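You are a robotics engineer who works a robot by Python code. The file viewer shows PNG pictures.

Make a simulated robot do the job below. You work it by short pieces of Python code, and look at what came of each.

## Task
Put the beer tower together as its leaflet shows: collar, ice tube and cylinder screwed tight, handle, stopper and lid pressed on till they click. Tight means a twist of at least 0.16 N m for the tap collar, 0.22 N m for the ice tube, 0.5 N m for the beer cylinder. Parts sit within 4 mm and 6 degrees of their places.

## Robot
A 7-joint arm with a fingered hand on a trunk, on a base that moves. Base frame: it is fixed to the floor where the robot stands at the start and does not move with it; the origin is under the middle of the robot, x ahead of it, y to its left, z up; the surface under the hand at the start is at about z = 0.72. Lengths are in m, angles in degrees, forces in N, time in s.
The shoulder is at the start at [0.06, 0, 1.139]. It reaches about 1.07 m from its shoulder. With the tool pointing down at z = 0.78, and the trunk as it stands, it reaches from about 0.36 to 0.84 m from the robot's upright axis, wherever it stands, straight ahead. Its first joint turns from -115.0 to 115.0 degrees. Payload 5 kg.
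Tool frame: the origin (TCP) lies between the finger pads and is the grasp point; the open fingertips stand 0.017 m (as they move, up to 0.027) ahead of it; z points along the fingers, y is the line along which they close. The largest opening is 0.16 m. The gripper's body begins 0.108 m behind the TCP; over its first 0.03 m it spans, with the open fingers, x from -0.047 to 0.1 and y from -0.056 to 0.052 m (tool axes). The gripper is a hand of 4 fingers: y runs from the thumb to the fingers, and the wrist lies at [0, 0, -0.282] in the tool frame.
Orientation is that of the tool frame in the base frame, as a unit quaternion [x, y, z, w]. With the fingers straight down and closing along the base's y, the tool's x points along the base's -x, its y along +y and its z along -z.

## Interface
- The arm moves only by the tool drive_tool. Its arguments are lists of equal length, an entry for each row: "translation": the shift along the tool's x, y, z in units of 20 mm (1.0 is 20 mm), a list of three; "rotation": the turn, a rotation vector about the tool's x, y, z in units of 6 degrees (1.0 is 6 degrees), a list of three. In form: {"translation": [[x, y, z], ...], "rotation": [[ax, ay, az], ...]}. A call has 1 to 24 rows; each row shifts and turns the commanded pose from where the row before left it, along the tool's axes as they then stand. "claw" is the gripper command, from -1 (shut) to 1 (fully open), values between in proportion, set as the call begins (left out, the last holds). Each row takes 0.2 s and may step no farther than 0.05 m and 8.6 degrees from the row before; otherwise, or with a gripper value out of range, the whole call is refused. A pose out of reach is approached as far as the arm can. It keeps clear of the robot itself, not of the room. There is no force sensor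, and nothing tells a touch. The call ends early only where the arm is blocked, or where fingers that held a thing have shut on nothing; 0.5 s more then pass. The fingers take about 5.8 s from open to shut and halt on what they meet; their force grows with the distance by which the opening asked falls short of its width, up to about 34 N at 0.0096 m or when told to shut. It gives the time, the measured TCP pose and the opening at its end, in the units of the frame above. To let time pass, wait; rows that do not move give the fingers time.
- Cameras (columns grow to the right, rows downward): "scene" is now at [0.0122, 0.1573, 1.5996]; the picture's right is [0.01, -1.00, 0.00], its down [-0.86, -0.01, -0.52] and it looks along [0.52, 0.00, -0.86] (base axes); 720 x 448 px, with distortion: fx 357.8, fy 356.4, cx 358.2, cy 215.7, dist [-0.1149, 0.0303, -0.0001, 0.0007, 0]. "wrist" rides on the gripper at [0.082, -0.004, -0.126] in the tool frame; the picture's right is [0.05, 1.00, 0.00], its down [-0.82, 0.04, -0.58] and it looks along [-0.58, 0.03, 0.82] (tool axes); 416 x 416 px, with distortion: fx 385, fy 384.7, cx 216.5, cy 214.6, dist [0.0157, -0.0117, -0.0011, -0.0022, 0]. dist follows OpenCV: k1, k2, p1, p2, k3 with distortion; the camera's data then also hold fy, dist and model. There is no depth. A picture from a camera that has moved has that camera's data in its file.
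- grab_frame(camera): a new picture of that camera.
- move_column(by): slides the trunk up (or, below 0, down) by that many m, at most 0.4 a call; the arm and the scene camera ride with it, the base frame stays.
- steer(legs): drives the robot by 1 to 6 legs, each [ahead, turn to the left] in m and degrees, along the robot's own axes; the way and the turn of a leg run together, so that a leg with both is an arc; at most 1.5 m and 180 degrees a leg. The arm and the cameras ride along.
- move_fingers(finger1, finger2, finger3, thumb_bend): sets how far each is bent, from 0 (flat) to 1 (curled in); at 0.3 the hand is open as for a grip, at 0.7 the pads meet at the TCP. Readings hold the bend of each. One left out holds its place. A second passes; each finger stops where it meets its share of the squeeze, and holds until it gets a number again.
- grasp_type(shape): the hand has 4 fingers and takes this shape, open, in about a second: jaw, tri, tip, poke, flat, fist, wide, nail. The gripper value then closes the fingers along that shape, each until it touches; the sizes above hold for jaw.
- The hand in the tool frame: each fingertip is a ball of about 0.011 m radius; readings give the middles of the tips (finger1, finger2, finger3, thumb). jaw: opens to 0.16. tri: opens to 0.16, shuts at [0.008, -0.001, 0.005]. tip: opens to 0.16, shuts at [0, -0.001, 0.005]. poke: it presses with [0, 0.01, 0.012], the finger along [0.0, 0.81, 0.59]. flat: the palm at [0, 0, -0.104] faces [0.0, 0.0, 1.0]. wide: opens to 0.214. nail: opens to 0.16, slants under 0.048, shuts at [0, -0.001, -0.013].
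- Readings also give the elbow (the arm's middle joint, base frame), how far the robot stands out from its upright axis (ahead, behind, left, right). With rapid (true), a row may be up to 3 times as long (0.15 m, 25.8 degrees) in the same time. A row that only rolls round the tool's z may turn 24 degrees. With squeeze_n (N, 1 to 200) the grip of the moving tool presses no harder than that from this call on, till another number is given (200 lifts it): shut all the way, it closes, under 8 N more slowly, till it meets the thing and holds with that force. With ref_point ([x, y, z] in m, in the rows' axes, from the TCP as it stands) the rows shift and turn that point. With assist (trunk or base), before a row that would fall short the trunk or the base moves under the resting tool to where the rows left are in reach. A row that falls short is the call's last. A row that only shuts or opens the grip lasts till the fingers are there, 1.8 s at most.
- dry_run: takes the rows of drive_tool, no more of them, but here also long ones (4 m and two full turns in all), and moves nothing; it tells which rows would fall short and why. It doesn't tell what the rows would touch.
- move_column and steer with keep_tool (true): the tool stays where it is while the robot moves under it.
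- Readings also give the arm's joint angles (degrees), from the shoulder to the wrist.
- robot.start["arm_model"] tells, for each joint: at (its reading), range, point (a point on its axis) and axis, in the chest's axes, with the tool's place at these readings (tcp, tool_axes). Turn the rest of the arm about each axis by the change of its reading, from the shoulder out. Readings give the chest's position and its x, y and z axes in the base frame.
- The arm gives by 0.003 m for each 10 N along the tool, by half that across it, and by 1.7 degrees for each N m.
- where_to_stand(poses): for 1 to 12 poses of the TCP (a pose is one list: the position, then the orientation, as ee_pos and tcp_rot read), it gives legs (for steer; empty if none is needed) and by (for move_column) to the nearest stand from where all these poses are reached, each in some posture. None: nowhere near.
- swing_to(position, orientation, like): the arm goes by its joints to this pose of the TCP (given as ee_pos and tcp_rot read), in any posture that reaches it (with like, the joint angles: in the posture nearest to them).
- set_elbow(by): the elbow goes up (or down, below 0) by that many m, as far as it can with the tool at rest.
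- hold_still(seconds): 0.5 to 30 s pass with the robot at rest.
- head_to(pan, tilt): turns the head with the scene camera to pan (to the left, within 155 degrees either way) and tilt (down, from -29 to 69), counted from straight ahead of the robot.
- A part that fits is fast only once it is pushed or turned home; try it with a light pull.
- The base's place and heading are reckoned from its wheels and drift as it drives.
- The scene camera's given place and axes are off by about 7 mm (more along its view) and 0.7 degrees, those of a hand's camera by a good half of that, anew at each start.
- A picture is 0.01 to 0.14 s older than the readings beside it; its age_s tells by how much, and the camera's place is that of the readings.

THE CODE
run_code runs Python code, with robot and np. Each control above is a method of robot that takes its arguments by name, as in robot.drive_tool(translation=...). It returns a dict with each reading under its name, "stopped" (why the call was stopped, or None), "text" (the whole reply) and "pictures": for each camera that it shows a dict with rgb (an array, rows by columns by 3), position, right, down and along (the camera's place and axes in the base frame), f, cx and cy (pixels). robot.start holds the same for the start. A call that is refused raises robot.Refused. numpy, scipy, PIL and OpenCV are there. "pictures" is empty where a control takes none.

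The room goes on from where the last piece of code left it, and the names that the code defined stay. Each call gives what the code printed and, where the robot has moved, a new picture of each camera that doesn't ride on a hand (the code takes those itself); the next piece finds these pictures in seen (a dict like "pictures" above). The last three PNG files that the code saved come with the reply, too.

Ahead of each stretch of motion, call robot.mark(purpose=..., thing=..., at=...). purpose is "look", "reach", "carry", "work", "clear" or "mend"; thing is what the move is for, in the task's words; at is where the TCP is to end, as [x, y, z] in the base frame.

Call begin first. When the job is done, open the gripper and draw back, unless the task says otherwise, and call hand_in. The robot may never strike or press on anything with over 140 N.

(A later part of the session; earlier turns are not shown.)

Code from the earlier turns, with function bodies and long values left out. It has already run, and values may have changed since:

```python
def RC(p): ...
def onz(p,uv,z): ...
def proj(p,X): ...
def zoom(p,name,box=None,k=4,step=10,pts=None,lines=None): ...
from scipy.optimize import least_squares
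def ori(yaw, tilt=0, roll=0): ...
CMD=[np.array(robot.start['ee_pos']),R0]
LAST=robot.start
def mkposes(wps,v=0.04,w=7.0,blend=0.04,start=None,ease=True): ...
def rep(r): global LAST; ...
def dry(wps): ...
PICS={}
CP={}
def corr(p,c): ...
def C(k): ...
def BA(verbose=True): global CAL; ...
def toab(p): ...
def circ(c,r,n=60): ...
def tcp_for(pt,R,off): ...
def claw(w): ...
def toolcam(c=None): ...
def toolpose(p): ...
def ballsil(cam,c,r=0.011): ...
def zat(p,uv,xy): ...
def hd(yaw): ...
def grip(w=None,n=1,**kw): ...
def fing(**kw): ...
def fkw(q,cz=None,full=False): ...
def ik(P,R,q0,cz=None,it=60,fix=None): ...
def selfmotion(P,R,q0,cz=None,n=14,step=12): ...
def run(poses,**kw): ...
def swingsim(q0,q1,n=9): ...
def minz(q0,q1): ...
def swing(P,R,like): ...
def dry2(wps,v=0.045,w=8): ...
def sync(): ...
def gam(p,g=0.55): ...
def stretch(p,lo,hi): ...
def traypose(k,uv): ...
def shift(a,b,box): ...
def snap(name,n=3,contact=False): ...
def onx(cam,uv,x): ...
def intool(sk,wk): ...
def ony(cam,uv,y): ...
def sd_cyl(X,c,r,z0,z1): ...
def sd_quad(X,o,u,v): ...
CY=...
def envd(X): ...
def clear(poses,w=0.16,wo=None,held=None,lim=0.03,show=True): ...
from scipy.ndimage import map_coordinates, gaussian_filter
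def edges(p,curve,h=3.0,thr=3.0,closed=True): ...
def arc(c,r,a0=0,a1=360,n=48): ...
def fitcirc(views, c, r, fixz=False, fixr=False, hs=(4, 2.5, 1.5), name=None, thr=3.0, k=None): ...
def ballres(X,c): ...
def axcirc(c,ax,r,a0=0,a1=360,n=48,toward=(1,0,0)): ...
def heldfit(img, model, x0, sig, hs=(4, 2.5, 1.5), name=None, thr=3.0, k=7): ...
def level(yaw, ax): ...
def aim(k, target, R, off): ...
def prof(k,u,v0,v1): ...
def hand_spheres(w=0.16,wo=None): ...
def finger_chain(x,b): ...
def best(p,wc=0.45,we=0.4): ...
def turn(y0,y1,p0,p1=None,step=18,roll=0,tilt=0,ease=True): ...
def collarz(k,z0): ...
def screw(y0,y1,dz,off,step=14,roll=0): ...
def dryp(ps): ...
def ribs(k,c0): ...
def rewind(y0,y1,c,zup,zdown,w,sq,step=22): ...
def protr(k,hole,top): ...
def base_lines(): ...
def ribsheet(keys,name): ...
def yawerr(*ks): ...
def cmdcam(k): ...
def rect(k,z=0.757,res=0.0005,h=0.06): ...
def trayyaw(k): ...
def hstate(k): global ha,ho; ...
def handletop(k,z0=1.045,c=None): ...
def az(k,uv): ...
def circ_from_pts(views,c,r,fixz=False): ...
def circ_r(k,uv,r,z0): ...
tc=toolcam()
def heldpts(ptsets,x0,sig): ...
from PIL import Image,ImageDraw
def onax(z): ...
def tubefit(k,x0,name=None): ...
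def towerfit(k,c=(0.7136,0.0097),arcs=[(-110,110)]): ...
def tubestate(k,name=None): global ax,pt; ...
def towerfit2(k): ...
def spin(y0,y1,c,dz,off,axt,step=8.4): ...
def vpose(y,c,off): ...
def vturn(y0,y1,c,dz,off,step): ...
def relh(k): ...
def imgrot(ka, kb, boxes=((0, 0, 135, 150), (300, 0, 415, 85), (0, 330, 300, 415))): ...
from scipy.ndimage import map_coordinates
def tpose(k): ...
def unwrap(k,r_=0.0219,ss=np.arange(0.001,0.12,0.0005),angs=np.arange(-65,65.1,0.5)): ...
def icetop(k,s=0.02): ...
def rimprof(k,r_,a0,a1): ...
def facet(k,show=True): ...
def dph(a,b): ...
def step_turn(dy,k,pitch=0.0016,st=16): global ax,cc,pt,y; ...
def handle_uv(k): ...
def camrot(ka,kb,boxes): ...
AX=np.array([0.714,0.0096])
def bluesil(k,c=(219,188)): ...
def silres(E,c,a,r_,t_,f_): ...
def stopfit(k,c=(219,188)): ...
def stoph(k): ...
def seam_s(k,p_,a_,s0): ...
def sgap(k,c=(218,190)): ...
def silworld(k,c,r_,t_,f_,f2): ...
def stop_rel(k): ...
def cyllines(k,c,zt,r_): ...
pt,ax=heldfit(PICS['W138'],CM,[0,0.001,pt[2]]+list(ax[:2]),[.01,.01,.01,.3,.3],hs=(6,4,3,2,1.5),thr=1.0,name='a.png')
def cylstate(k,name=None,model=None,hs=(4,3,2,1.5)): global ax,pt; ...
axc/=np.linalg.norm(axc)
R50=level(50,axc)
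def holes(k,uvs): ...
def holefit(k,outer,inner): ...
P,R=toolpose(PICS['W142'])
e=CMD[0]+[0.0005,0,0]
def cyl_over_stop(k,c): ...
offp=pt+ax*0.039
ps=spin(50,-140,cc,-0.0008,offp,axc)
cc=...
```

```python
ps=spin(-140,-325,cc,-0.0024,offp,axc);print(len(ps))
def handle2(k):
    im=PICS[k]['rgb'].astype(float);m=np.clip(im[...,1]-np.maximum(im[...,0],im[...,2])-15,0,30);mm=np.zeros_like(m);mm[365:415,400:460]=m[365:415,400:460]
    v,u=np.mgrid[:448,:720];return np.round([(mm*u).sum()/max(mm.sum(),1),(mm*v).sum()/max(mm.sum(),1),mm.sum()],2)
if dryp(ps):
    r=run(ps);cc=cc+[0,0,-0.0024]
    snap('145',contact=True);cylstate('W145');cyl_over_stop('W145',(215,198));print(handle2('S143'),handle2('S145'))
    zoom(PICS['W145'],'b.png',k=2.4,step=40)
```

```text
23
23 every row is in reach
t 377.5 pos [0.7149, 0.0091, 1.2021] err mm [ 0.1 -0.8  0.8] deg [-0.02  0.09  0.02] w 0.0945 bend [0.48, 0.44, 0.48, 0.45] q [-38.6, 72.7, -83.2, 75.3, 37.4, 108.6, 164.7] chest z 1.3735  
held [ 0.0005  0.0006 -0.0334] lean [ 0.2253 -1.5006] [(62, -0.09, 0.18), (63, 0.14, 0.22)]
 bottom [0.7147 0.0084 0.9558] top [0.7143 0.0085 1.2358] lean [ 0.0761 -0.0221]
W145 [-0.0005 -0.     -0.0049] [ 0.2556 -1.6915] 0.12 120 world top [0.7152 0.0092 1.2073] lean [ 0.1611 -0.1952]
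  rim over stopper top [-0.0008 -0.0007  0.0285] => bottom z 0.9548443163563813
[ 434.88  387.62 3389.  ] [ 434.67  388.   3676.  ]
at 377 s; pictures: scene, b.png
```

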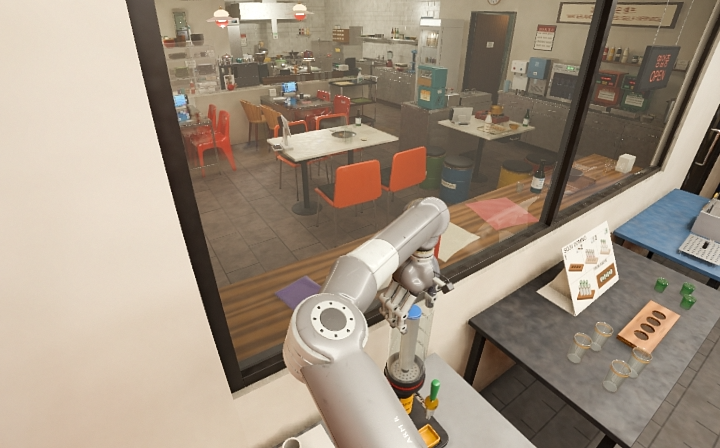

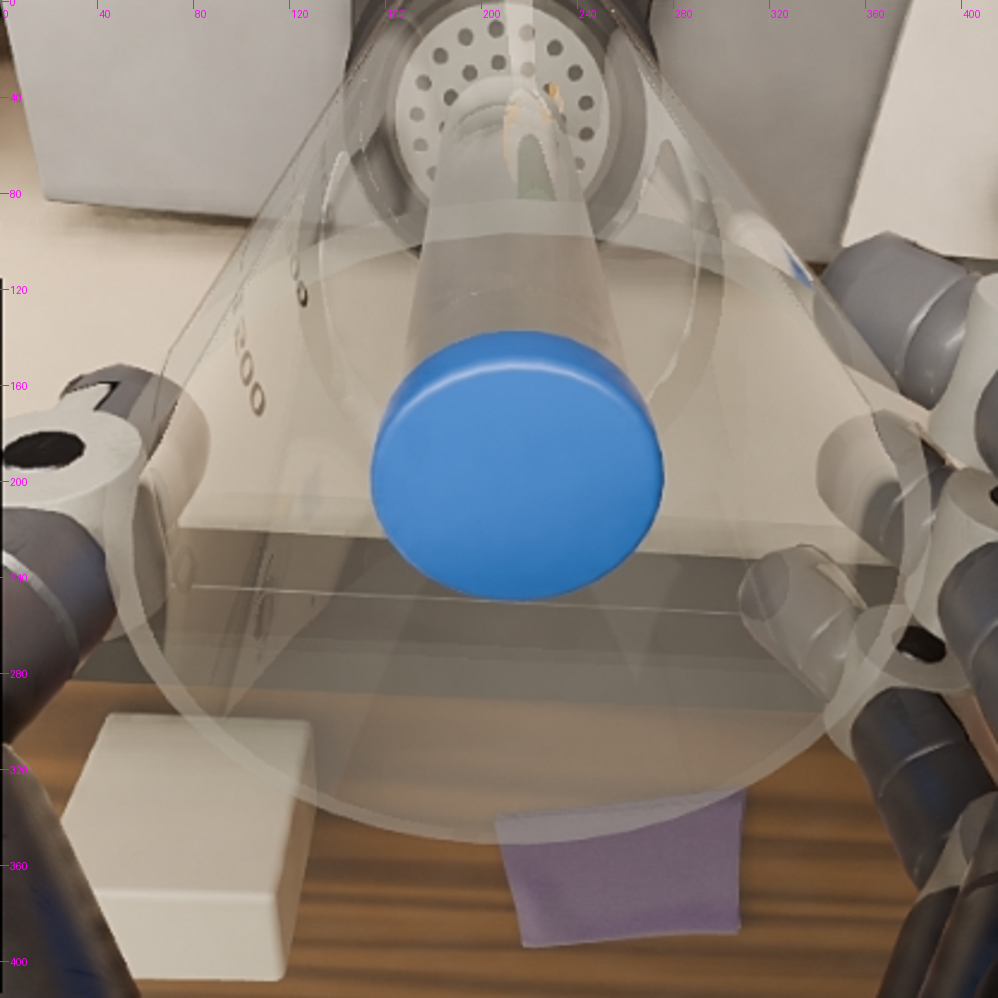

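```python
offv=np.array([0.0004,-0.0003,0.005])
ps=[vpose(-317,cc,offv)]+vturn(-317,50,cc,0,offv,22)
d=clear(ps,0.135,lim=0.06)
if dryp(ps):
    grip(0.134)
    r=run(ps);y=50;snap('146')
    pt=np.array([0.0004,-0.0003,-0.0335]);ax=np.array([0,0,1.]);cylstate('W146',hs=(6,4,3,2,1.5));cyl_over_stop('W146',(213,198));print(handle2('S146'))
    zoom(PICS['W146'],'b.png',k=2.4,step=40)
    zoom(PICS['S146'],'a.png',box=(370,330,450,410),k=10,step=10)
```

```text
clear: {'wall': (46, 9, [85, -4, -133]), 'tube': (41, 11, [0, -80, -17])}
20 every row is in reach
t 379.0 pos [0.7138, 0.01, 1.2013] err mm [-1.   0.1  0. ] deg [-0.02 -0.28  0.27] w 0.1328 bend [0.37, 0.37, 0.37, 0.37] q [-38.7, 72.7, -83.2, 75.4, 37.6, 108.4, 164.6] chest z 1.3735  
  tips [[0.0298, 0.0772, 0.0056], [0.0002, 0.0789, 0.0059], [-0.0298, 0.077, 0.0057], [-0.0001, -0.0803, 0.0033]]
t 383.4 pos [0.7141, 0.0102, 1.2012] err mm [-0.4  0.2  0.3] deg [0.1  0.05 0.57] w 0.133 bend [0.37, 0.37, 0.37, 0.37] q [1.2, 42.1, 3.5, 76.2, -22.7, 72.6, -158.1] chest z 1.3735  
held [ 0.0018 -0.0008 -0.0336] lean [ 0.2012 -0.0093] [(64, -0.08, 0.18), (56, 0.07, 0.2)]
 bottom [0.7137 0.008  0.9549] top [0.7138 0.0086 1.2349] lean [-0.0077 -0.1147]
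W146 [ 0.0007 -0.0008 -0.0049] [-0.0434  0.1167] 0.11 120 world top [0.7145 0.0094 1.2062] lean [0.0509 0.1541]
  rim over stopper top [-0.0007 -0.0008  0.0287] => bottom z 0.9550040435833
[ 434.95  387.6  3331.  ]
at 383 s; pictures: scene, b.png, a.png
```

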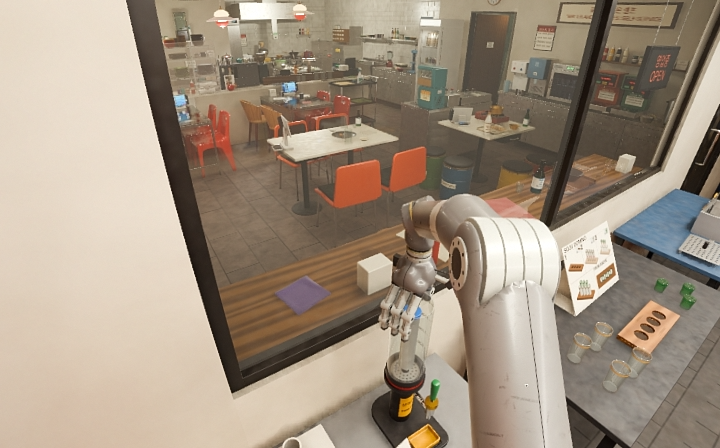

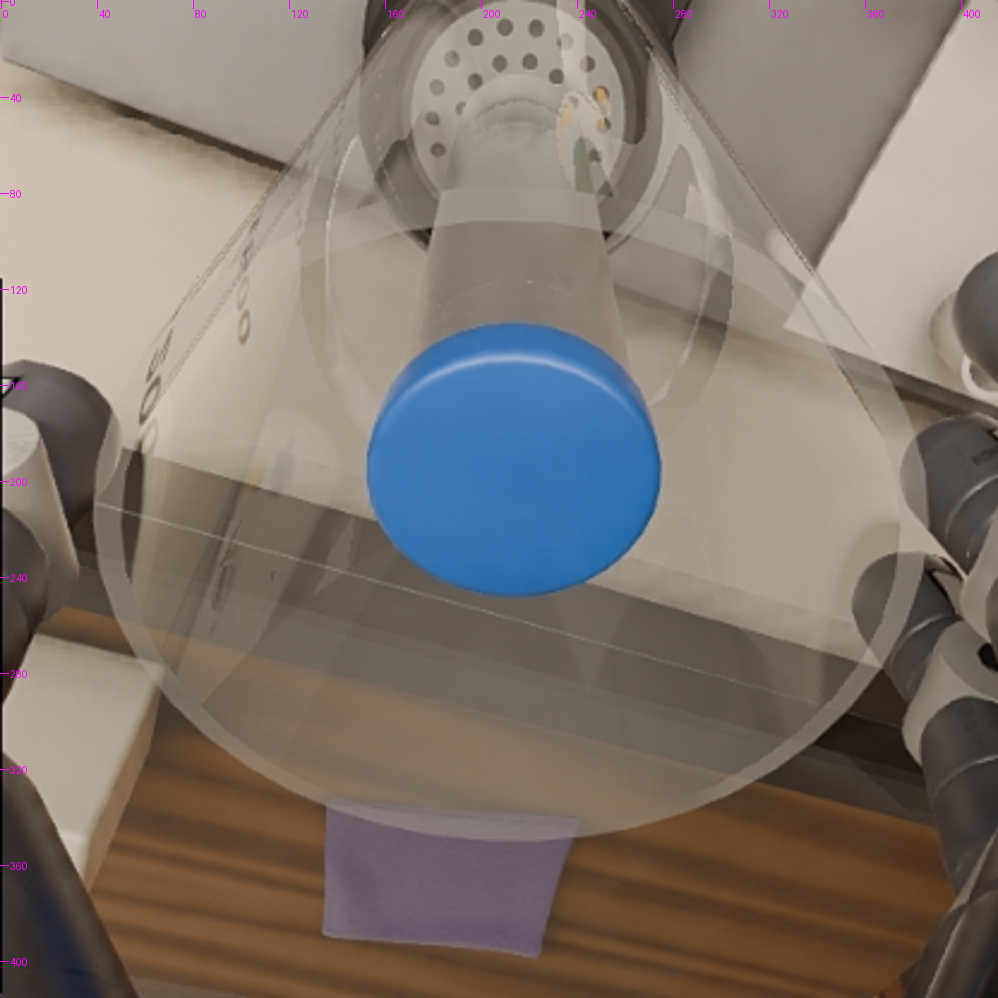

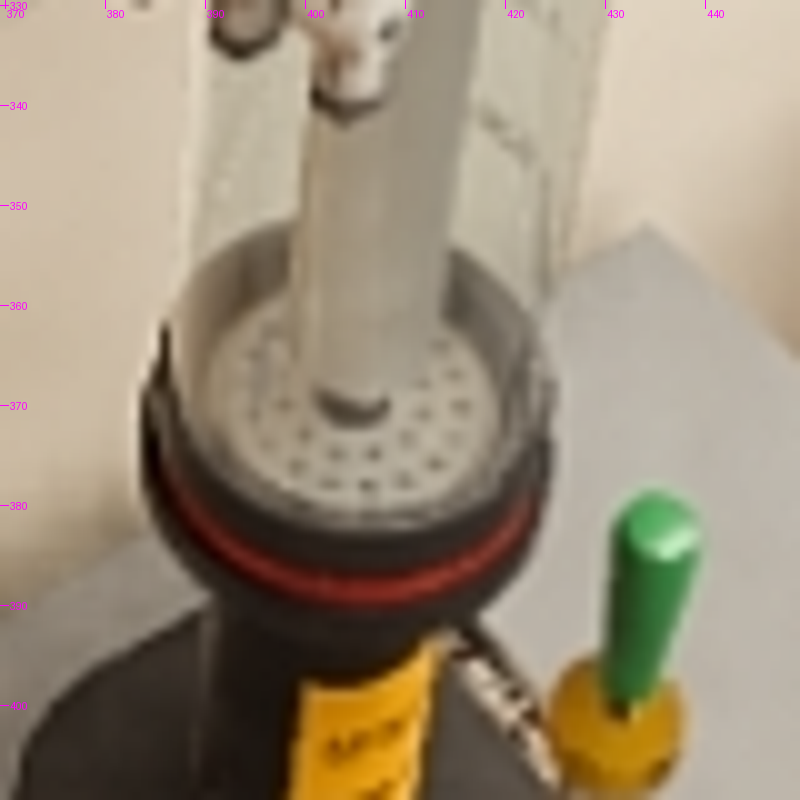

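```python
cc=CMD[0]+CMD[1].apply([0.0016,-0.0007,0.005])
r=run([vpose(50,cc,offv)],claw=claw(0.110),squeeze_n=20)
grip(0,squeeze_n=5)
def cyl_turn(dy,k,st=16,pitch=0.004,extra=0.0):
    global y,cc
    dz=-pitch*dy/360-extra
    ps=vturn(y,y-dy,cc,dz,offv,st)
    if not dryp(ps): raise RuntimeError('out of reach')
    r=run(ps);y-=dy;cc=cc+[0,0,dz]
    snap(k[1:],contact=True);cylstate(k);cyl_over_stop(k,(214,200));print('  handle',handle2('S'+k[1:]));yawerr(k);CP[k]=(pt.copy(),ax.copy())
CP={'W146':(pt.copy(),ax.copy())}
def cunwrap(k,angs=np.arange(-180,180,0.25),ss=np.arange(0.0,0.11,0.0004)):
    p_,a_=CP[k];ex=np.array([1.,0,0]);ex-=a_*(ex@a_);ex/=np.linalg.norm(ex);ey=np.cross(a_,ex);A=np.radians(angs)
    X=p_+ss[:,None,None]*a_+0.0552*(np.cos(A)[None,:,None]*ex+np.sin(A)[None,:,None]*ey);uv=proj(tc,X.reshape(-1,3))
    return np.stack([map_coordinates(PICS[k]['rgb'][...,c].astype(float),[uv[:,1],uv[:,0]],order=1).reshape(len(ss),-1) for c in range(3)],-1)
def cshow(ks,name,a0=-280,a1=-40):
    ims=[]
    for k in ks:
        im=Image.fromarray(np.clip(cunwrap(k,np.arange(a0,a1,0.2))*1.2,0,255).astype(np.uint8));dr=ImageDraw.Draw(im);dr.text((4,20),k,fill=(255,0,255))
        for a in range(a0,a1,10):dr.line([((a-a0)*5,0),((a-a0)*5,8)],fill=(255,0,255));dr.text(((a-a0)*5+2,6),str(a),fill=(255,0,255))
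        ims.append(np.array(im))
    Image.fromarray(np.concatenate(ims)).save(name)
cyl_turn(315,'W147')
cshow(['W146','W147'],'a.png');zoom(PICS['W147'],'b.png',k=2.4,step=40)
```

```text
t 384.1 pos [0.7141, 0.0087, 1.2007] err mm [ 0.1 -0.1 -0.2] deg [ 0.15 -0.06  0.05] w 0.124 bend [0.4, 0.4, 0.4, 0.39] q [1.3, 42.0, 3.4, 76.4, -22.6, 72.5, -157.9] chest z 1.3725  
t 386.1 pos [0.7139, 0.0093, 1.2007] err mm [-0.1  0.5 -0.2] deg [0.36 0.04 0.05] w 0.0988 bend [0.47, 0.43, 0.47, 0.45] q [1.5, 42.2, 3.4, 76.1, -22.5, 72.8, -158.2] chest z 1.3725  
  tips [[0.0306, 0.0552, 0.0056], [0.0004, 0.064, 0.0062], [-0.0306, 0.0555, 0.0061], [0.0003, -0.0667, 0.0045]]
22 every row is in reach
t 390.9 pos [0.7128, 0.0092, 1.197] err mm [-0.9  0.5 -0.4] deg [-0.09  0.24 -0.06] w 0.0973 bend [0.48, 0.44, 0.48, 0.45] q [-37.2, 63.7, -70.2, 76.3, 30.5, 94.8, 115.1] chest z 1.3737  
held [ 0.0015 -0.0002 -0.0345] lean [-1.0317 -0.4808] [(47, -0.08, 0.18), (43, 0.21, 0.33)]
 bottom [0.7134 0.012  0.9511] top [0.7137 0.0072 1.2311] lean [-0.0636  0.9683]
W147 [-0.0009 -0.0004 -0.0094] [ 0.0917 -0.4388] 0.12 120 world top [0.7135 0.0096 1.206 ] lean [-0.0083 -0.1545]
  rim over stopper top [ 0.0002 -0.0023  0.0251] => bottom z 0.9514110296541622
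  handle [ 434.8   388.18 3648.  ]
W147 [-0.1   0.45 -0.04] [-37.2, 63.7, -70.2, 76.3, 30.5, 94.8, 115.1]
at 391 s; pictures: scene, a.png, b.png
```

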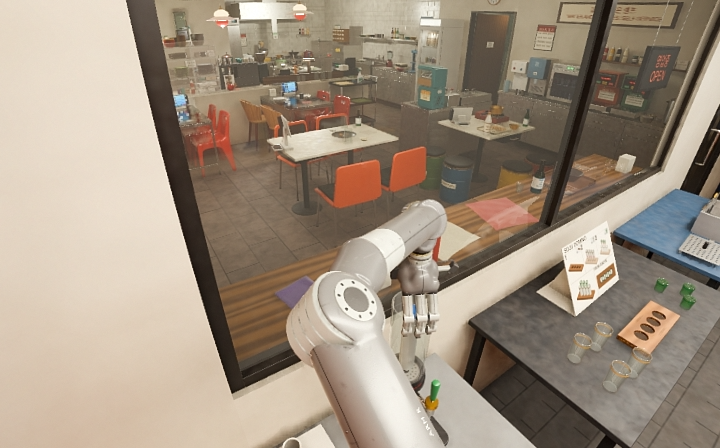

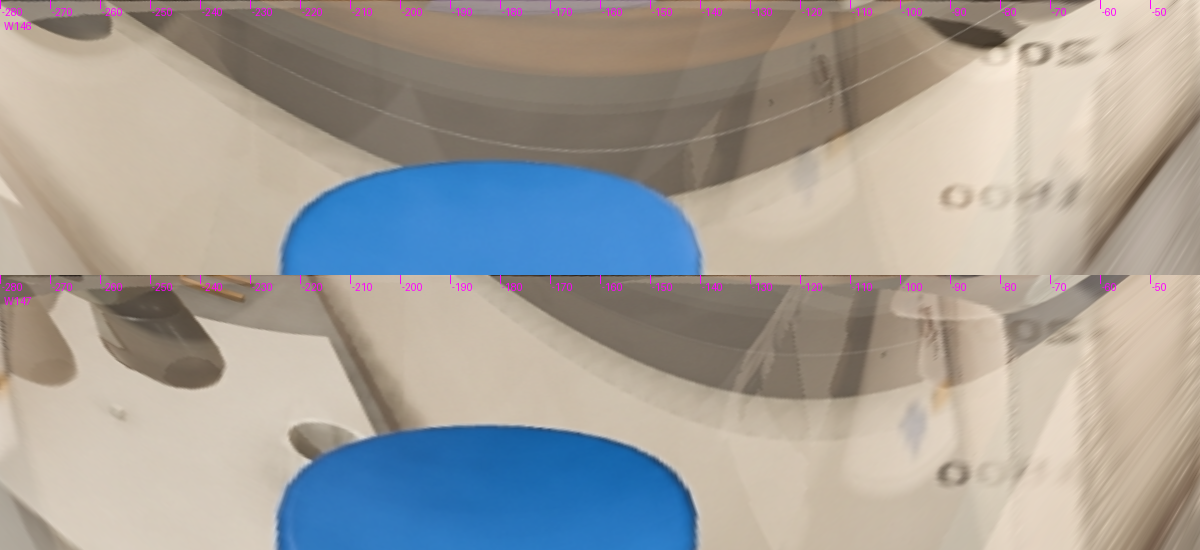

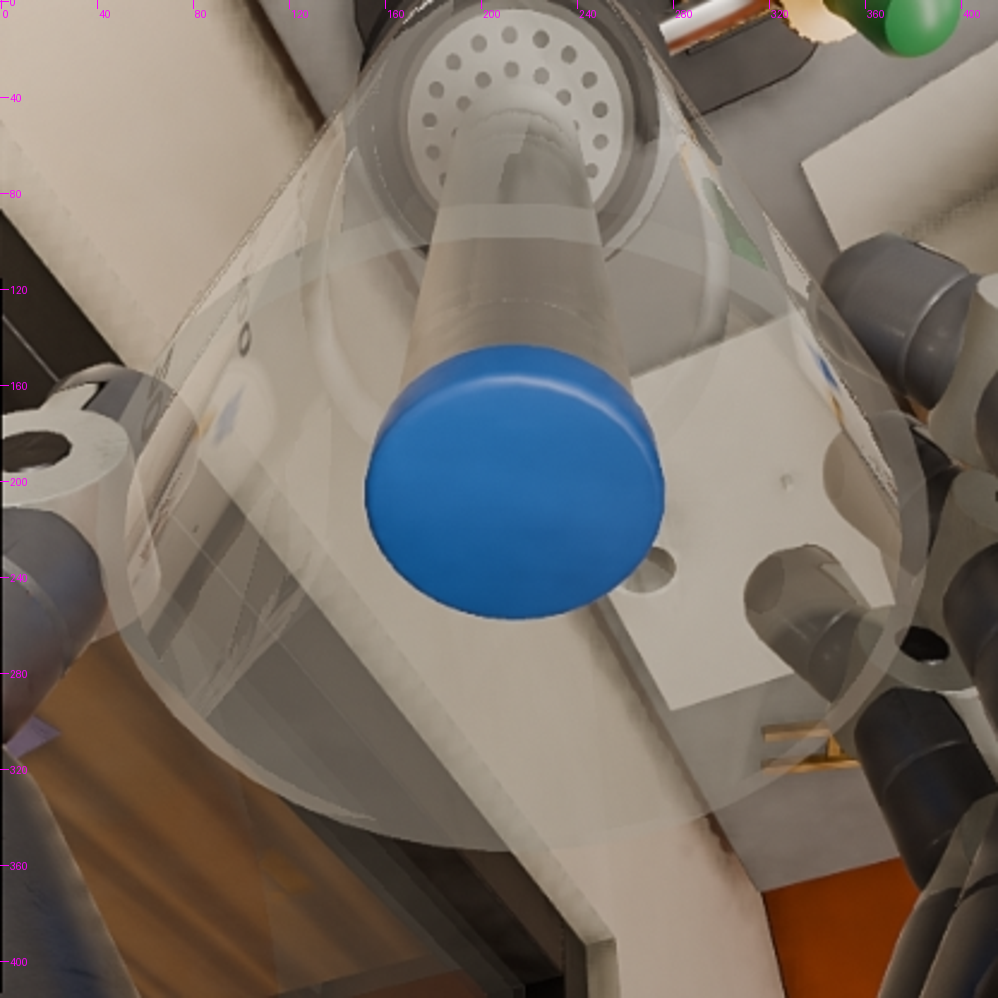

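```python
def cylreset():
    global pt,ax
    pt=np.array([0.0,-0.0003,-0.0338]);ax=np.array([0.002,-0.004,1.])
cylreset()
cyl_turn(62,'W148',st=12)
cshow(['W146','W147','W148'],'a.png');zoom(PICS['W148'],'b.png',k=2.4,step=40)
```

```text
7 every row is in reach
t 392.6 pos [0.7136, 0.0099, 1.1969] err mm [-0.6  1.1  0.2] deg [0.04 0.25 0.97] w 0.0978 bend [0.48, 0.44, 0.47, 0.45] q [-39.5, 73.4, -83.6, 76.1, 38.3, 107.0, 166.5] chest z 1.3733  
held [ 0.0006 -0.     -0.0344] lean [-0.0321 -0.1204] [(67, -0.12, 0.16), (56, 0.14, 0.22)]
 bottom [0.7132 0.0093 0.9506] top [0.7135 0.0094 1.2306] lean [-0.0603 -0.0151]
W148 [-0.0005 -0.     -0.0099] [-0.0252 -0.3238] 0.12 120 world top [0.7143 0.0101 1.206 ] lean [ 0.0478 -0.1875]
  rim over stopper top [-0.0008 -0.0006  0.0245] => bottom z 0.9508413606953763
  handle [ 434.8   387.92 3692.  ]
W148 [0.07 0.15 1.03] [-39.5, 73.4, -83.6, 76.1, 38.3, 107.0, 166.5]
at 393 s; pictures: scene, a.png, b.png
```

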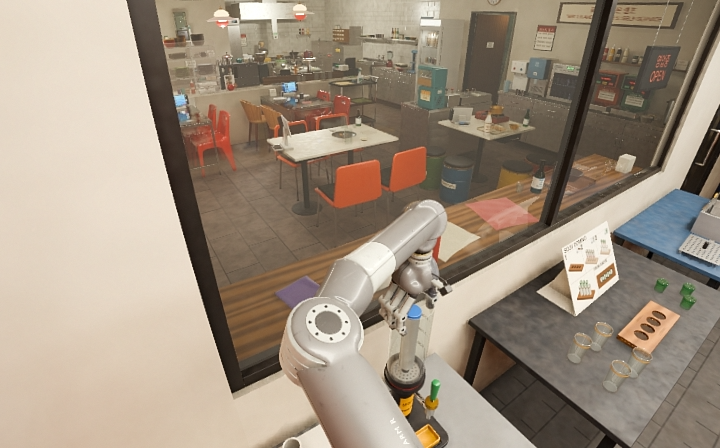

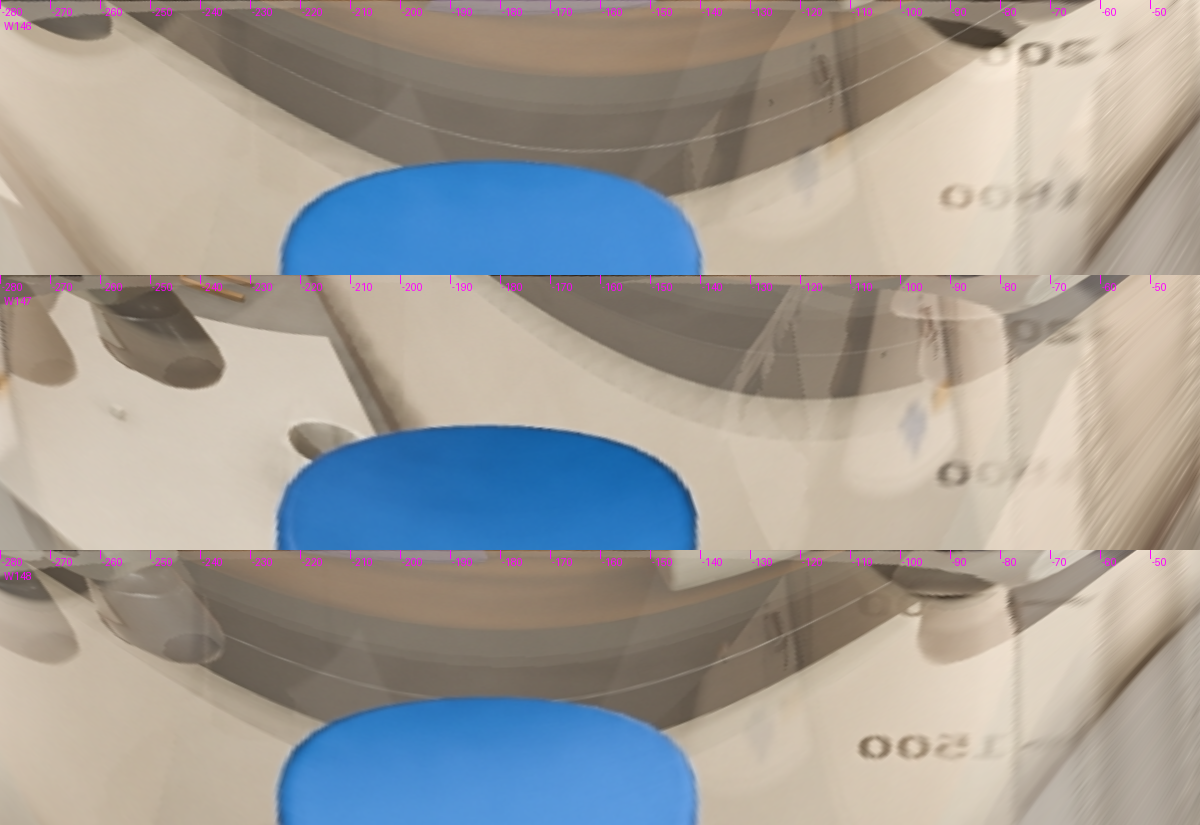

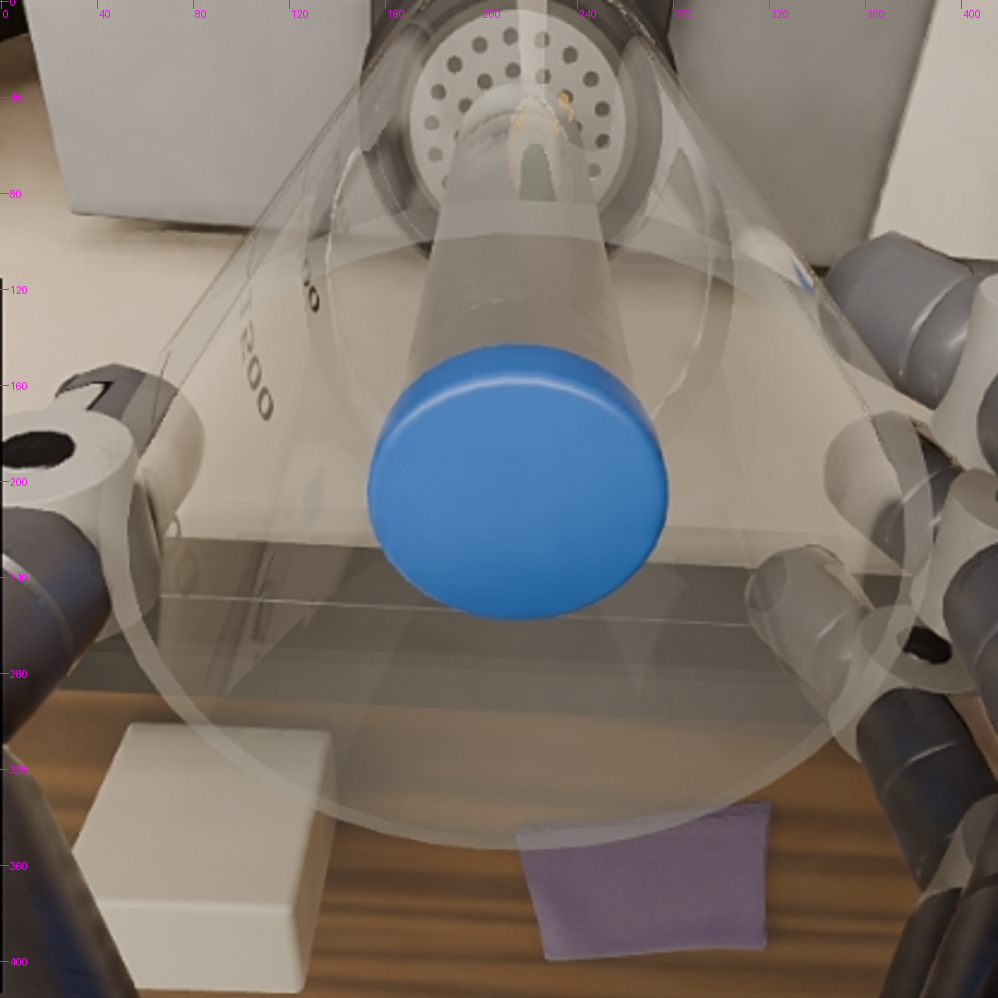

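```python
grip(0,squeeze_n=10)
cyl_turn(7,'W149',st=2.5,extra=0.0015)
cshow(['W147','W148','W149'],'a.png');print(LAST['text'])
```

```text
t 393.1 pos [0.7137, 0.0095, 1.197] err mm [-0.5  0.7  0.3] deg [0.19 0.17 1.08] w 0.0979 bend [0.47, 0.43, 0.47, 0.45] q [-39.4, 73.3, -83.6, 76.1, 38.3, 106.9, 166.4] chest z 1.3733  
  tips [[0.0305, 0.0561, 0.0057], [0.0004, 0.064, 0.0062], [-0.0303, 0.0562, 0.0055], [-0.0001, -0.065, 0.0047]]
5 every row is in reach
t 394.4 pos [0.7138, 0.0081, 1.1963] err mm [-0.4 -0.7  1.2] deg [0.09 0.14 1.91] w 0.0976 bend [0.48, 0.43, 0.47, 0.45] q [-39.8, 79.6, -91.6, 76.2, 41.8, 115.5, 166.7] chest z 1.3727  
held [-0.0002  0.0004 -0.0347] lean [ 0.0179 -0.1257] [(65, -0.11, 0.17), (60, 0.11, 0.18)]
 bottom [0.7128 0.0086 0.9505] top [0.7134 0.0089 1.2305] lean [-0.1179 -0.0759]
W149 [-0.0013  0.0004 -0.0101] [-0.0789 -0.0997] 0.15 120 world top [0.7143 0.0094 1.2059] lean [-0.0448 -0.0074]
  rim over stopper top [-0.0009 -0.0005  0.0246] => bottom z 0.9509012628213289
  handle [ 434.65  387.69 3683.  ]
W149 [0.05 0.16 2.11] [-39.8, 79.6, -91.6, 76.2, 41.8, 115.5, 166.7]
time: 394.4
ee_pos: [0.7138, 0.0081, 1.1963]
tcp_rot: [-0.241, 0.97, 0.001, -0.001]
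gripper_width: 0.0976
shape: jaw
bend: [0.48, 0.43, 0.47, 0.45]
fingertips: [[0.0301, 0.0549, 0.006], [0.0004, 0.064, 0.0062], [-0.0303, 0.0562, 0.0055], [0.0004, -0.0657, 0.0039]]
joint angles: [-39.8, 79.6, -91.6, 76.2, 41.8, 115.5, 166.7]
elbow: [0.38, 0.214, 1.4432]
joints allow a turn about the tool's z of: [30.0, -360.0]
trunk travel left (down, up): [-0.983, 0.007]
robot x, y, heading: [0.0002, 0.0005, -0.2]
stands out: [0.774, 0.302, 0.345, 0.345]
chest position: [0.0011, -0.0001, 1.3727]
chest axes: [[1.0, -0.0001, -0.0001], [0.0001, 1.0, 0.0], [0.0001, 0.0, 1.0]]
head pan, tilt: [0.1, 29.1]
at 394 s; pictures: scene, a.png
```

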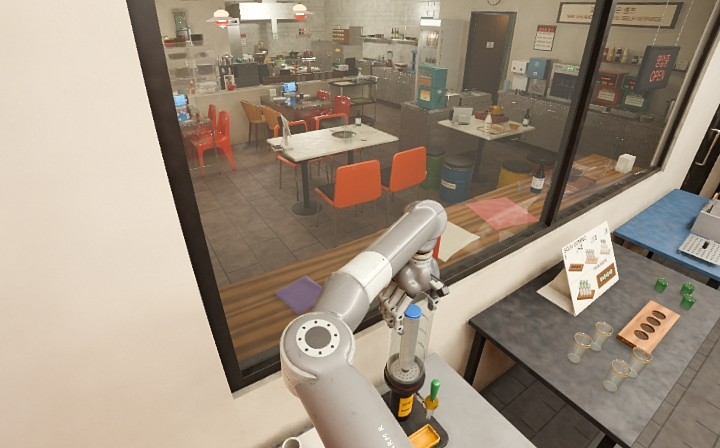

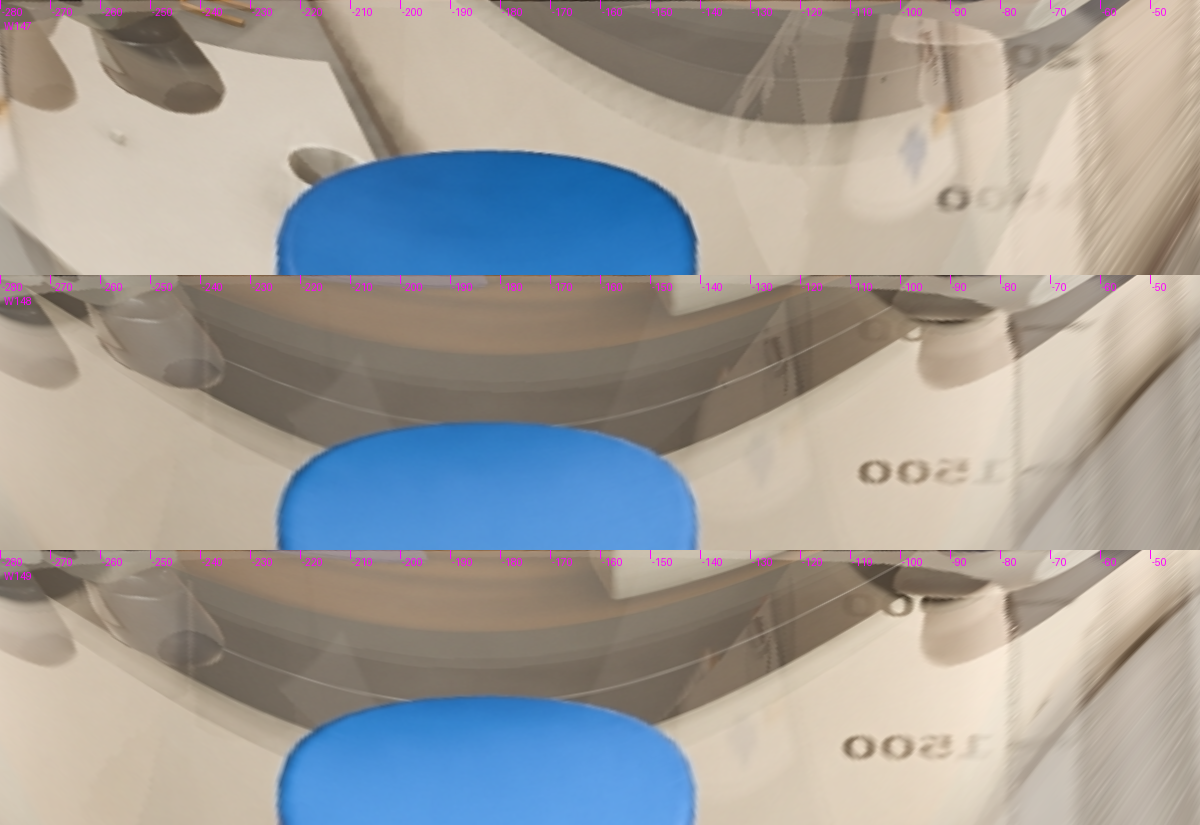

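```python
robot.mark(purpose='clear',thing='beer cylinder',at=[AX[0],AX[1],1.28])
grip(0.134,squeeze_n=20);snap('150');yawerr('W149','W150');cylstate('W150');CP['W150']=(pt.copy(),ax.copy());cyl_over_stop('W150',(214,200));print(handle2('S150'))
camrot('W149','W150',[(205,365,245,405),(300,375,335,405),(100,340,140,380)])
P,R=toolpose(PICS['W150']);RIM=P+R.apply(pt)
zoom(PICS['S82'],'a.png',box=(470,215,535,275),k=12,step=10)
zoom(PICS['S127'],'b.png',box=(450,250,505,303),k=14,step=10)
zoom(PICS['W117'],'c.png',box=(0,120,70,215),k=9,step=10)
```

```text
t 395.9 pos [0.7131, 0.0096, 1.1941] err mm [-1.1  0.8 -1. ] deg [ 0.   -0.    0.02] w 0.134 bend [0.37, 0.36, 0.37, 0.37] q [-40.0, 80.1, -92.0, 76.7, 42.4, 115.6, 168.2] chest z 1.3728  
  tips [[0.0297, 0.0772, 0.0063], [-0.0003, 0.078, 0.0067], [-0.0292, 0.0772, 0.0076], [0.0005, -0.0796, 0.004]]
W149 [0.05 0.16 2.11] [-39.8, 79.6, -91.6, 76.2, 41.8, 115.5, 166.7]
W150 [0.09 0.04 0.24] [-40.0, 80.1, -92.0, 76.7, 42.4, 115.6, 168.2]
held [-0.0013  0.0002 -0.0341] lean [-0.0072  1.6397] [(50, -0.01, 0.29), (47, -0.02, 0.28)]
 bottom [0.711  0.0169 0.9489] top [0.7146 0.0095 1.2288] lean [-0.737   1.5237]
W150 [-0.0016 -0.0003 -0.0117] [-0.1329 -0.3405] 0.12 120 world top [0.7152 0.0093 1.2064] lean [ 0.2489 -0.1979]
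  rim over stopper top [-0.0005  0.0002  0.0224] => bottom z 0.9486922718223036
[ 434.84  387.75 3683.  ]
(205, 365, 245, 405) (array([5.09, 0.46], dtype=float32), 0.67)
(300, 375, 335, 405) (array([10.92, -1.12], dtype=float32), 0.974)
(100, 340, 140, 380) None
at 396 s; pictures: scene, a.png, b.png, c.png
```

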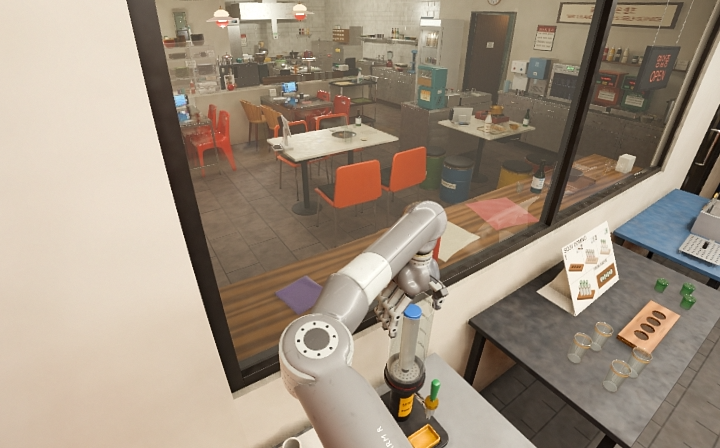

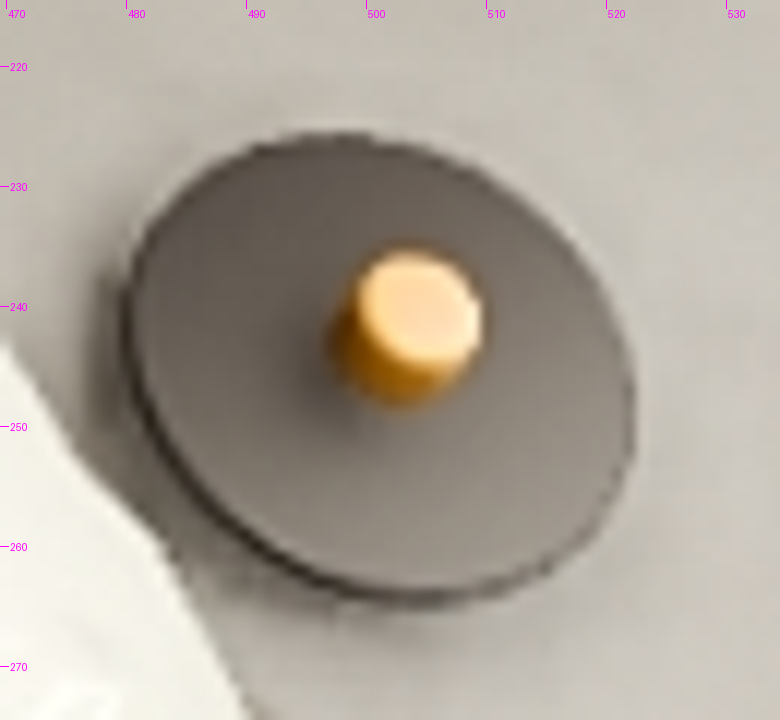

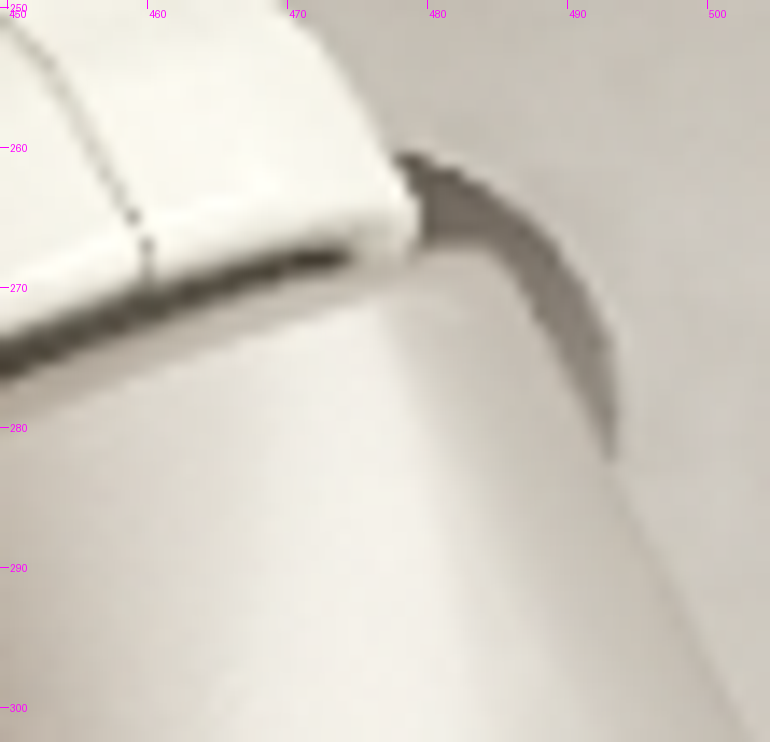

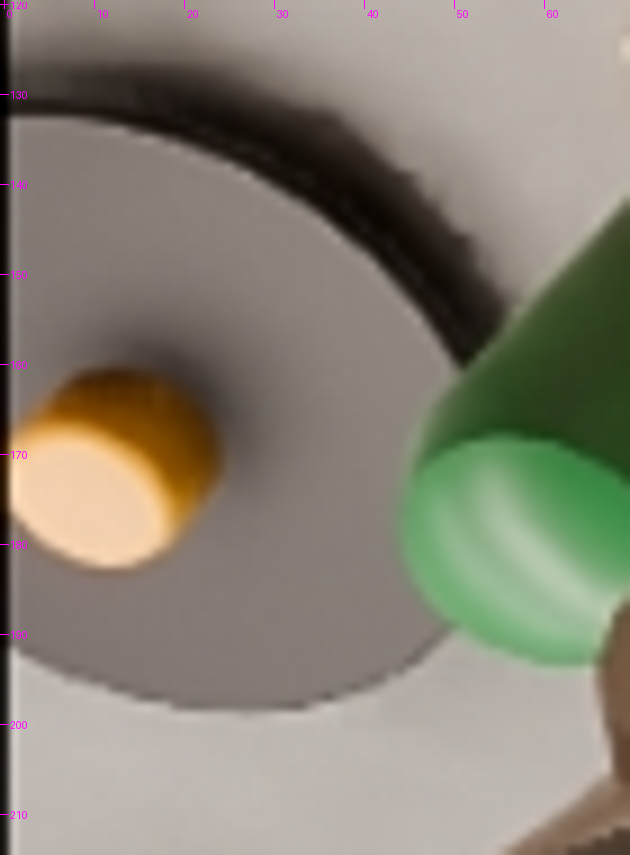

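```python
pt=np.array([-0.0005,-0.0003,-0.0362]);ax=np.array([0,0,1.]);cylstate('W150',hs=(2,1.5,1));cyl_over_stop('W150',(214,200))
L=circ_from_pts([('S82',[(497,225.5),(522.5,249),(480.5,242),(504,263.7),(488,257),(515,233),(485,229.5),(517,260.5)]),('W117',[(3,132.3),(27,198.7),(51,160),(30,139),(1,192),(49,190)])],[0.43,-0.24,0.738],0.058);print(L)
K=circ_from_pts([('S82',[(503.5,235.3),(509.6,241.5),(505.5,245),(499.3,239.3)]),('W117',[(6,166.7),(18.7,177),(12,182.7),(0.2,173)])],[0.43,-0.24,0.758],0.013);print(K)
LC=(L[:2]+K[:2])/2
CY['tube']=(AX,0.058,0.95,1.231);CY['lid']=(LC,0.058,0.72,L[2]);CY['knob']=(LC,K[3],0.72,K[2])
def path_yaw(pts,y0,y1,v=0.035,blend=0.04,hold=0.0):
    ps=mkposes([(p,CMD[1]) for p in pts],v,7,blend);X=np.array([CMD[0]]+[p for p,_ in ps]);s=np.cumsum(np.linalg.norm(np.diff(X,axis=0),axis=1));s=np.clip(s/(s[-1]*(1-hold)),0,1)
    return [(p,ori(y0+(y1-y0)*t)) for (p,_),t in zip(ps,s)]
for y1 in (-100,-60,-20):
    ps=path_yaw([np.r_[AX,1.285],[0.60,-0.13,1.27],np.r_[LC+[0.04,0.0],1.05],np.r_[LC,0.83]],y,y1,hold=0.05)
    print(y1,end=' ');dryp(ps);d=clear(ps,0.134,lim=0.05)
```

```text
held [-0.0005 -0.0003 -0.0363] lean [ 0.0457 -0.0656] [(64, -0.09, 0.17), (54, 0.11, 0.18)]
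 bottom [0.714  0.0086 0.951 ] top [0.7142 0.0087 1.231 ] lean [-0.0325 -0.03  ]
W150 [-0.0016 -0.0003 -0.0117] [-0.1329 -0.3405] 0.12 120 world top [0.7152 0.0093 1.2064] lean [ 0.2489 -0.1979]
  rim over stopper top [-0.001  -0.0005  0.0246] => bottom z 0.9508943115500146
[ 0.4304 -0.2364  0.7389  0.0584]
[ 0.4311 -0.2365  0.7622  0.0139]
-100 24 every row is in reach
clear: {'tube': (6, 0, [0, -78, -30])}
-60 24 every row is in reach
clear: {'tube': (6, 0, [0, -78, -30])}
-20 24 every row is in reach
clear: {'tube': (6, 0, [0, -78, -30])}
at 396 s; pictures: scene
```

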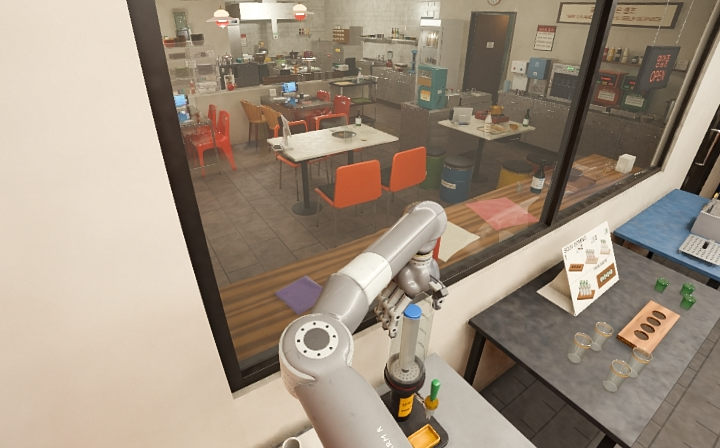

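```python
ps=path_yaw([np.r_[AX,1.30],[0.60,-0.13,1.275],np.r_[LC+[0.04,0.0],1.05],np.r_[LC,0.835]],y,-20,hold=0.05,v=0.036,blend=0.03)
print(np.round([p for p,_ in ps[:7]],3))
if len(ps)<=24 and dryp(ps):
    robot.mark(purpose='reach',thing='lid',at=[LC[0],LC[1],0.76])
    r=run(ps);snap('151');print(LAST['text'])
    zoom(PICS['W151'],'b.png',k=2.4,step=40,lines=[proj(C('W151'),arc(L[:3],L[3])),proj(C('W151'),arc(K[:3],K[3]))])
    zoom(PICS['S151'],'a.png',box=(350,280,470,448),k=6,step=20)
```

```text
[[ 0.714  0.009  1.207]
 [ 0.714  0.009  1.234]
 [ 0.714  0.009  1.269]
 [ 0.707  0.001  1.292]
 [ 0.689 -0.021  1.294]
 [ 0.667 -0.048  1.29 ]
 [ 0.644 -0.076  1.285]]
24 every row is in reach
Traceback (most recent call last):
  File "code195", line 5, in <module>
    r=run(ps);snap('151');print(LAST['text'])
  File "code20", line 5, in run
    ch=poses[i:i+24]; T,A=mkrows(ch); r=robot.drive_tool(translation=T,rotation=A,**kw); kw.pop('claw',None)
                                        ~~~~~~~~~~~~~~~~^^^^^^^^^^^^^^^^^^^^^^^^^^^^^^^
Refused: row 2 steps farther than a row can; nothing moved
at 396 s; pictures: scene
```

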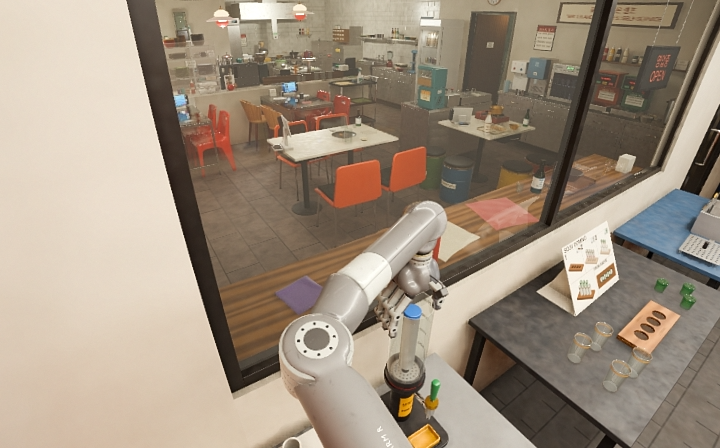

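```python
ps=path_yaw([np.r_[AX,1.30],[0.60,-0.13,1.275],np.r_[LC+[0.04,0.0],1.05],np.r_[LC,0.835]],y,-150,v=0.036,blend=0.03)
w_=np.r_[0.6,np.ones(len(ps)-3),0.7,0.3];yy=y+(-150-y)*np.cumsum(w_)/w_.sum();ps=[(p,ori(a)) for (p,_),a in zip(ps,yy)];print(np.diff(yy).max())
d=clear(ps,0.134,lim=0.05);d=clear([(np.r_[LC,z],ori(-150)) for z in (0.8,0.761)],0.05,lim=0.05)
if len(ps)<=24 and dryp(ps):
    r=run(ps);snap('151');print(LAST['text'])
    zoom(PICS['W151'],'b.png',k=2.4,step=40,lines=[proj(C('W151'),arc(L[:3],L[3])),proj(C('W151'),arc(K[:3],K[3]))])
    zoom(PICS['S151'],'a.png',box=(350,280,470,448),k=6,step=20)
```

```text
8.141592920354014
clear: {'tube': (6, 0, [0, -78, -30])}
clear: {'table': (22, 1, [30, 36, 6]), 'lid': (5, 1, [30, 36, 6]), 'knob': (11, 1, [0, 36, 6])}
24 every row is in reach
t 401.1 pos [0.4311, -0.2365, 0.833] err mm [ 0.4 -0.1 -2. ] deg [ 0.14 -0.08  0.38] w 0.1343 bend [0.37, 0.36, 0.37, 0.37] q [16.4, 66.8, -17.0, 110.2, 71.6, 18.7, -43.9] chest z 1.3732  
time: 401.1
ee_pos: [0.4311, -0.2365, 0.833]
tcp_rot: [0.965, 0.262, 0.001, -0.001]
gripper_width: 0.1343
shape: jaw
bend: [0.37, 0.36, 0.37, 0.37]
fingertips: [[0.0298, 0.0771, 0.0053], [-0.0003, 0.078, 0.0067], [-0.0294, 0.077, 0.0058], [0.0005, -0.0796, 0.004]]
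joint angles: [16.4, 66.8, -17.0, 110.2, 71.6, 18.7, -43.9]
elbow: [0.4127, -0.1168, 1.4908]
joints allow a turn about the tool's z of: [220.0, -260.0]
trunk travel left (down, up): [-0.983, 0.007]
robot x, y, heading: [0.0002, 0.0005, -0.2]
stands out: [0.527, 0.302, 0.345, 0.345]
chest position: [0.0012, -0.0002, 1.3732]
chest axes: [[1.0, 0.0, -0.0001], [0.0, 1.0, 0.0001], [0.0001, -0.0001, 1.0]]
head pan, tilt: [0.1, 29.1]
at 401 s; pictures: scene, b.png, a.png
```

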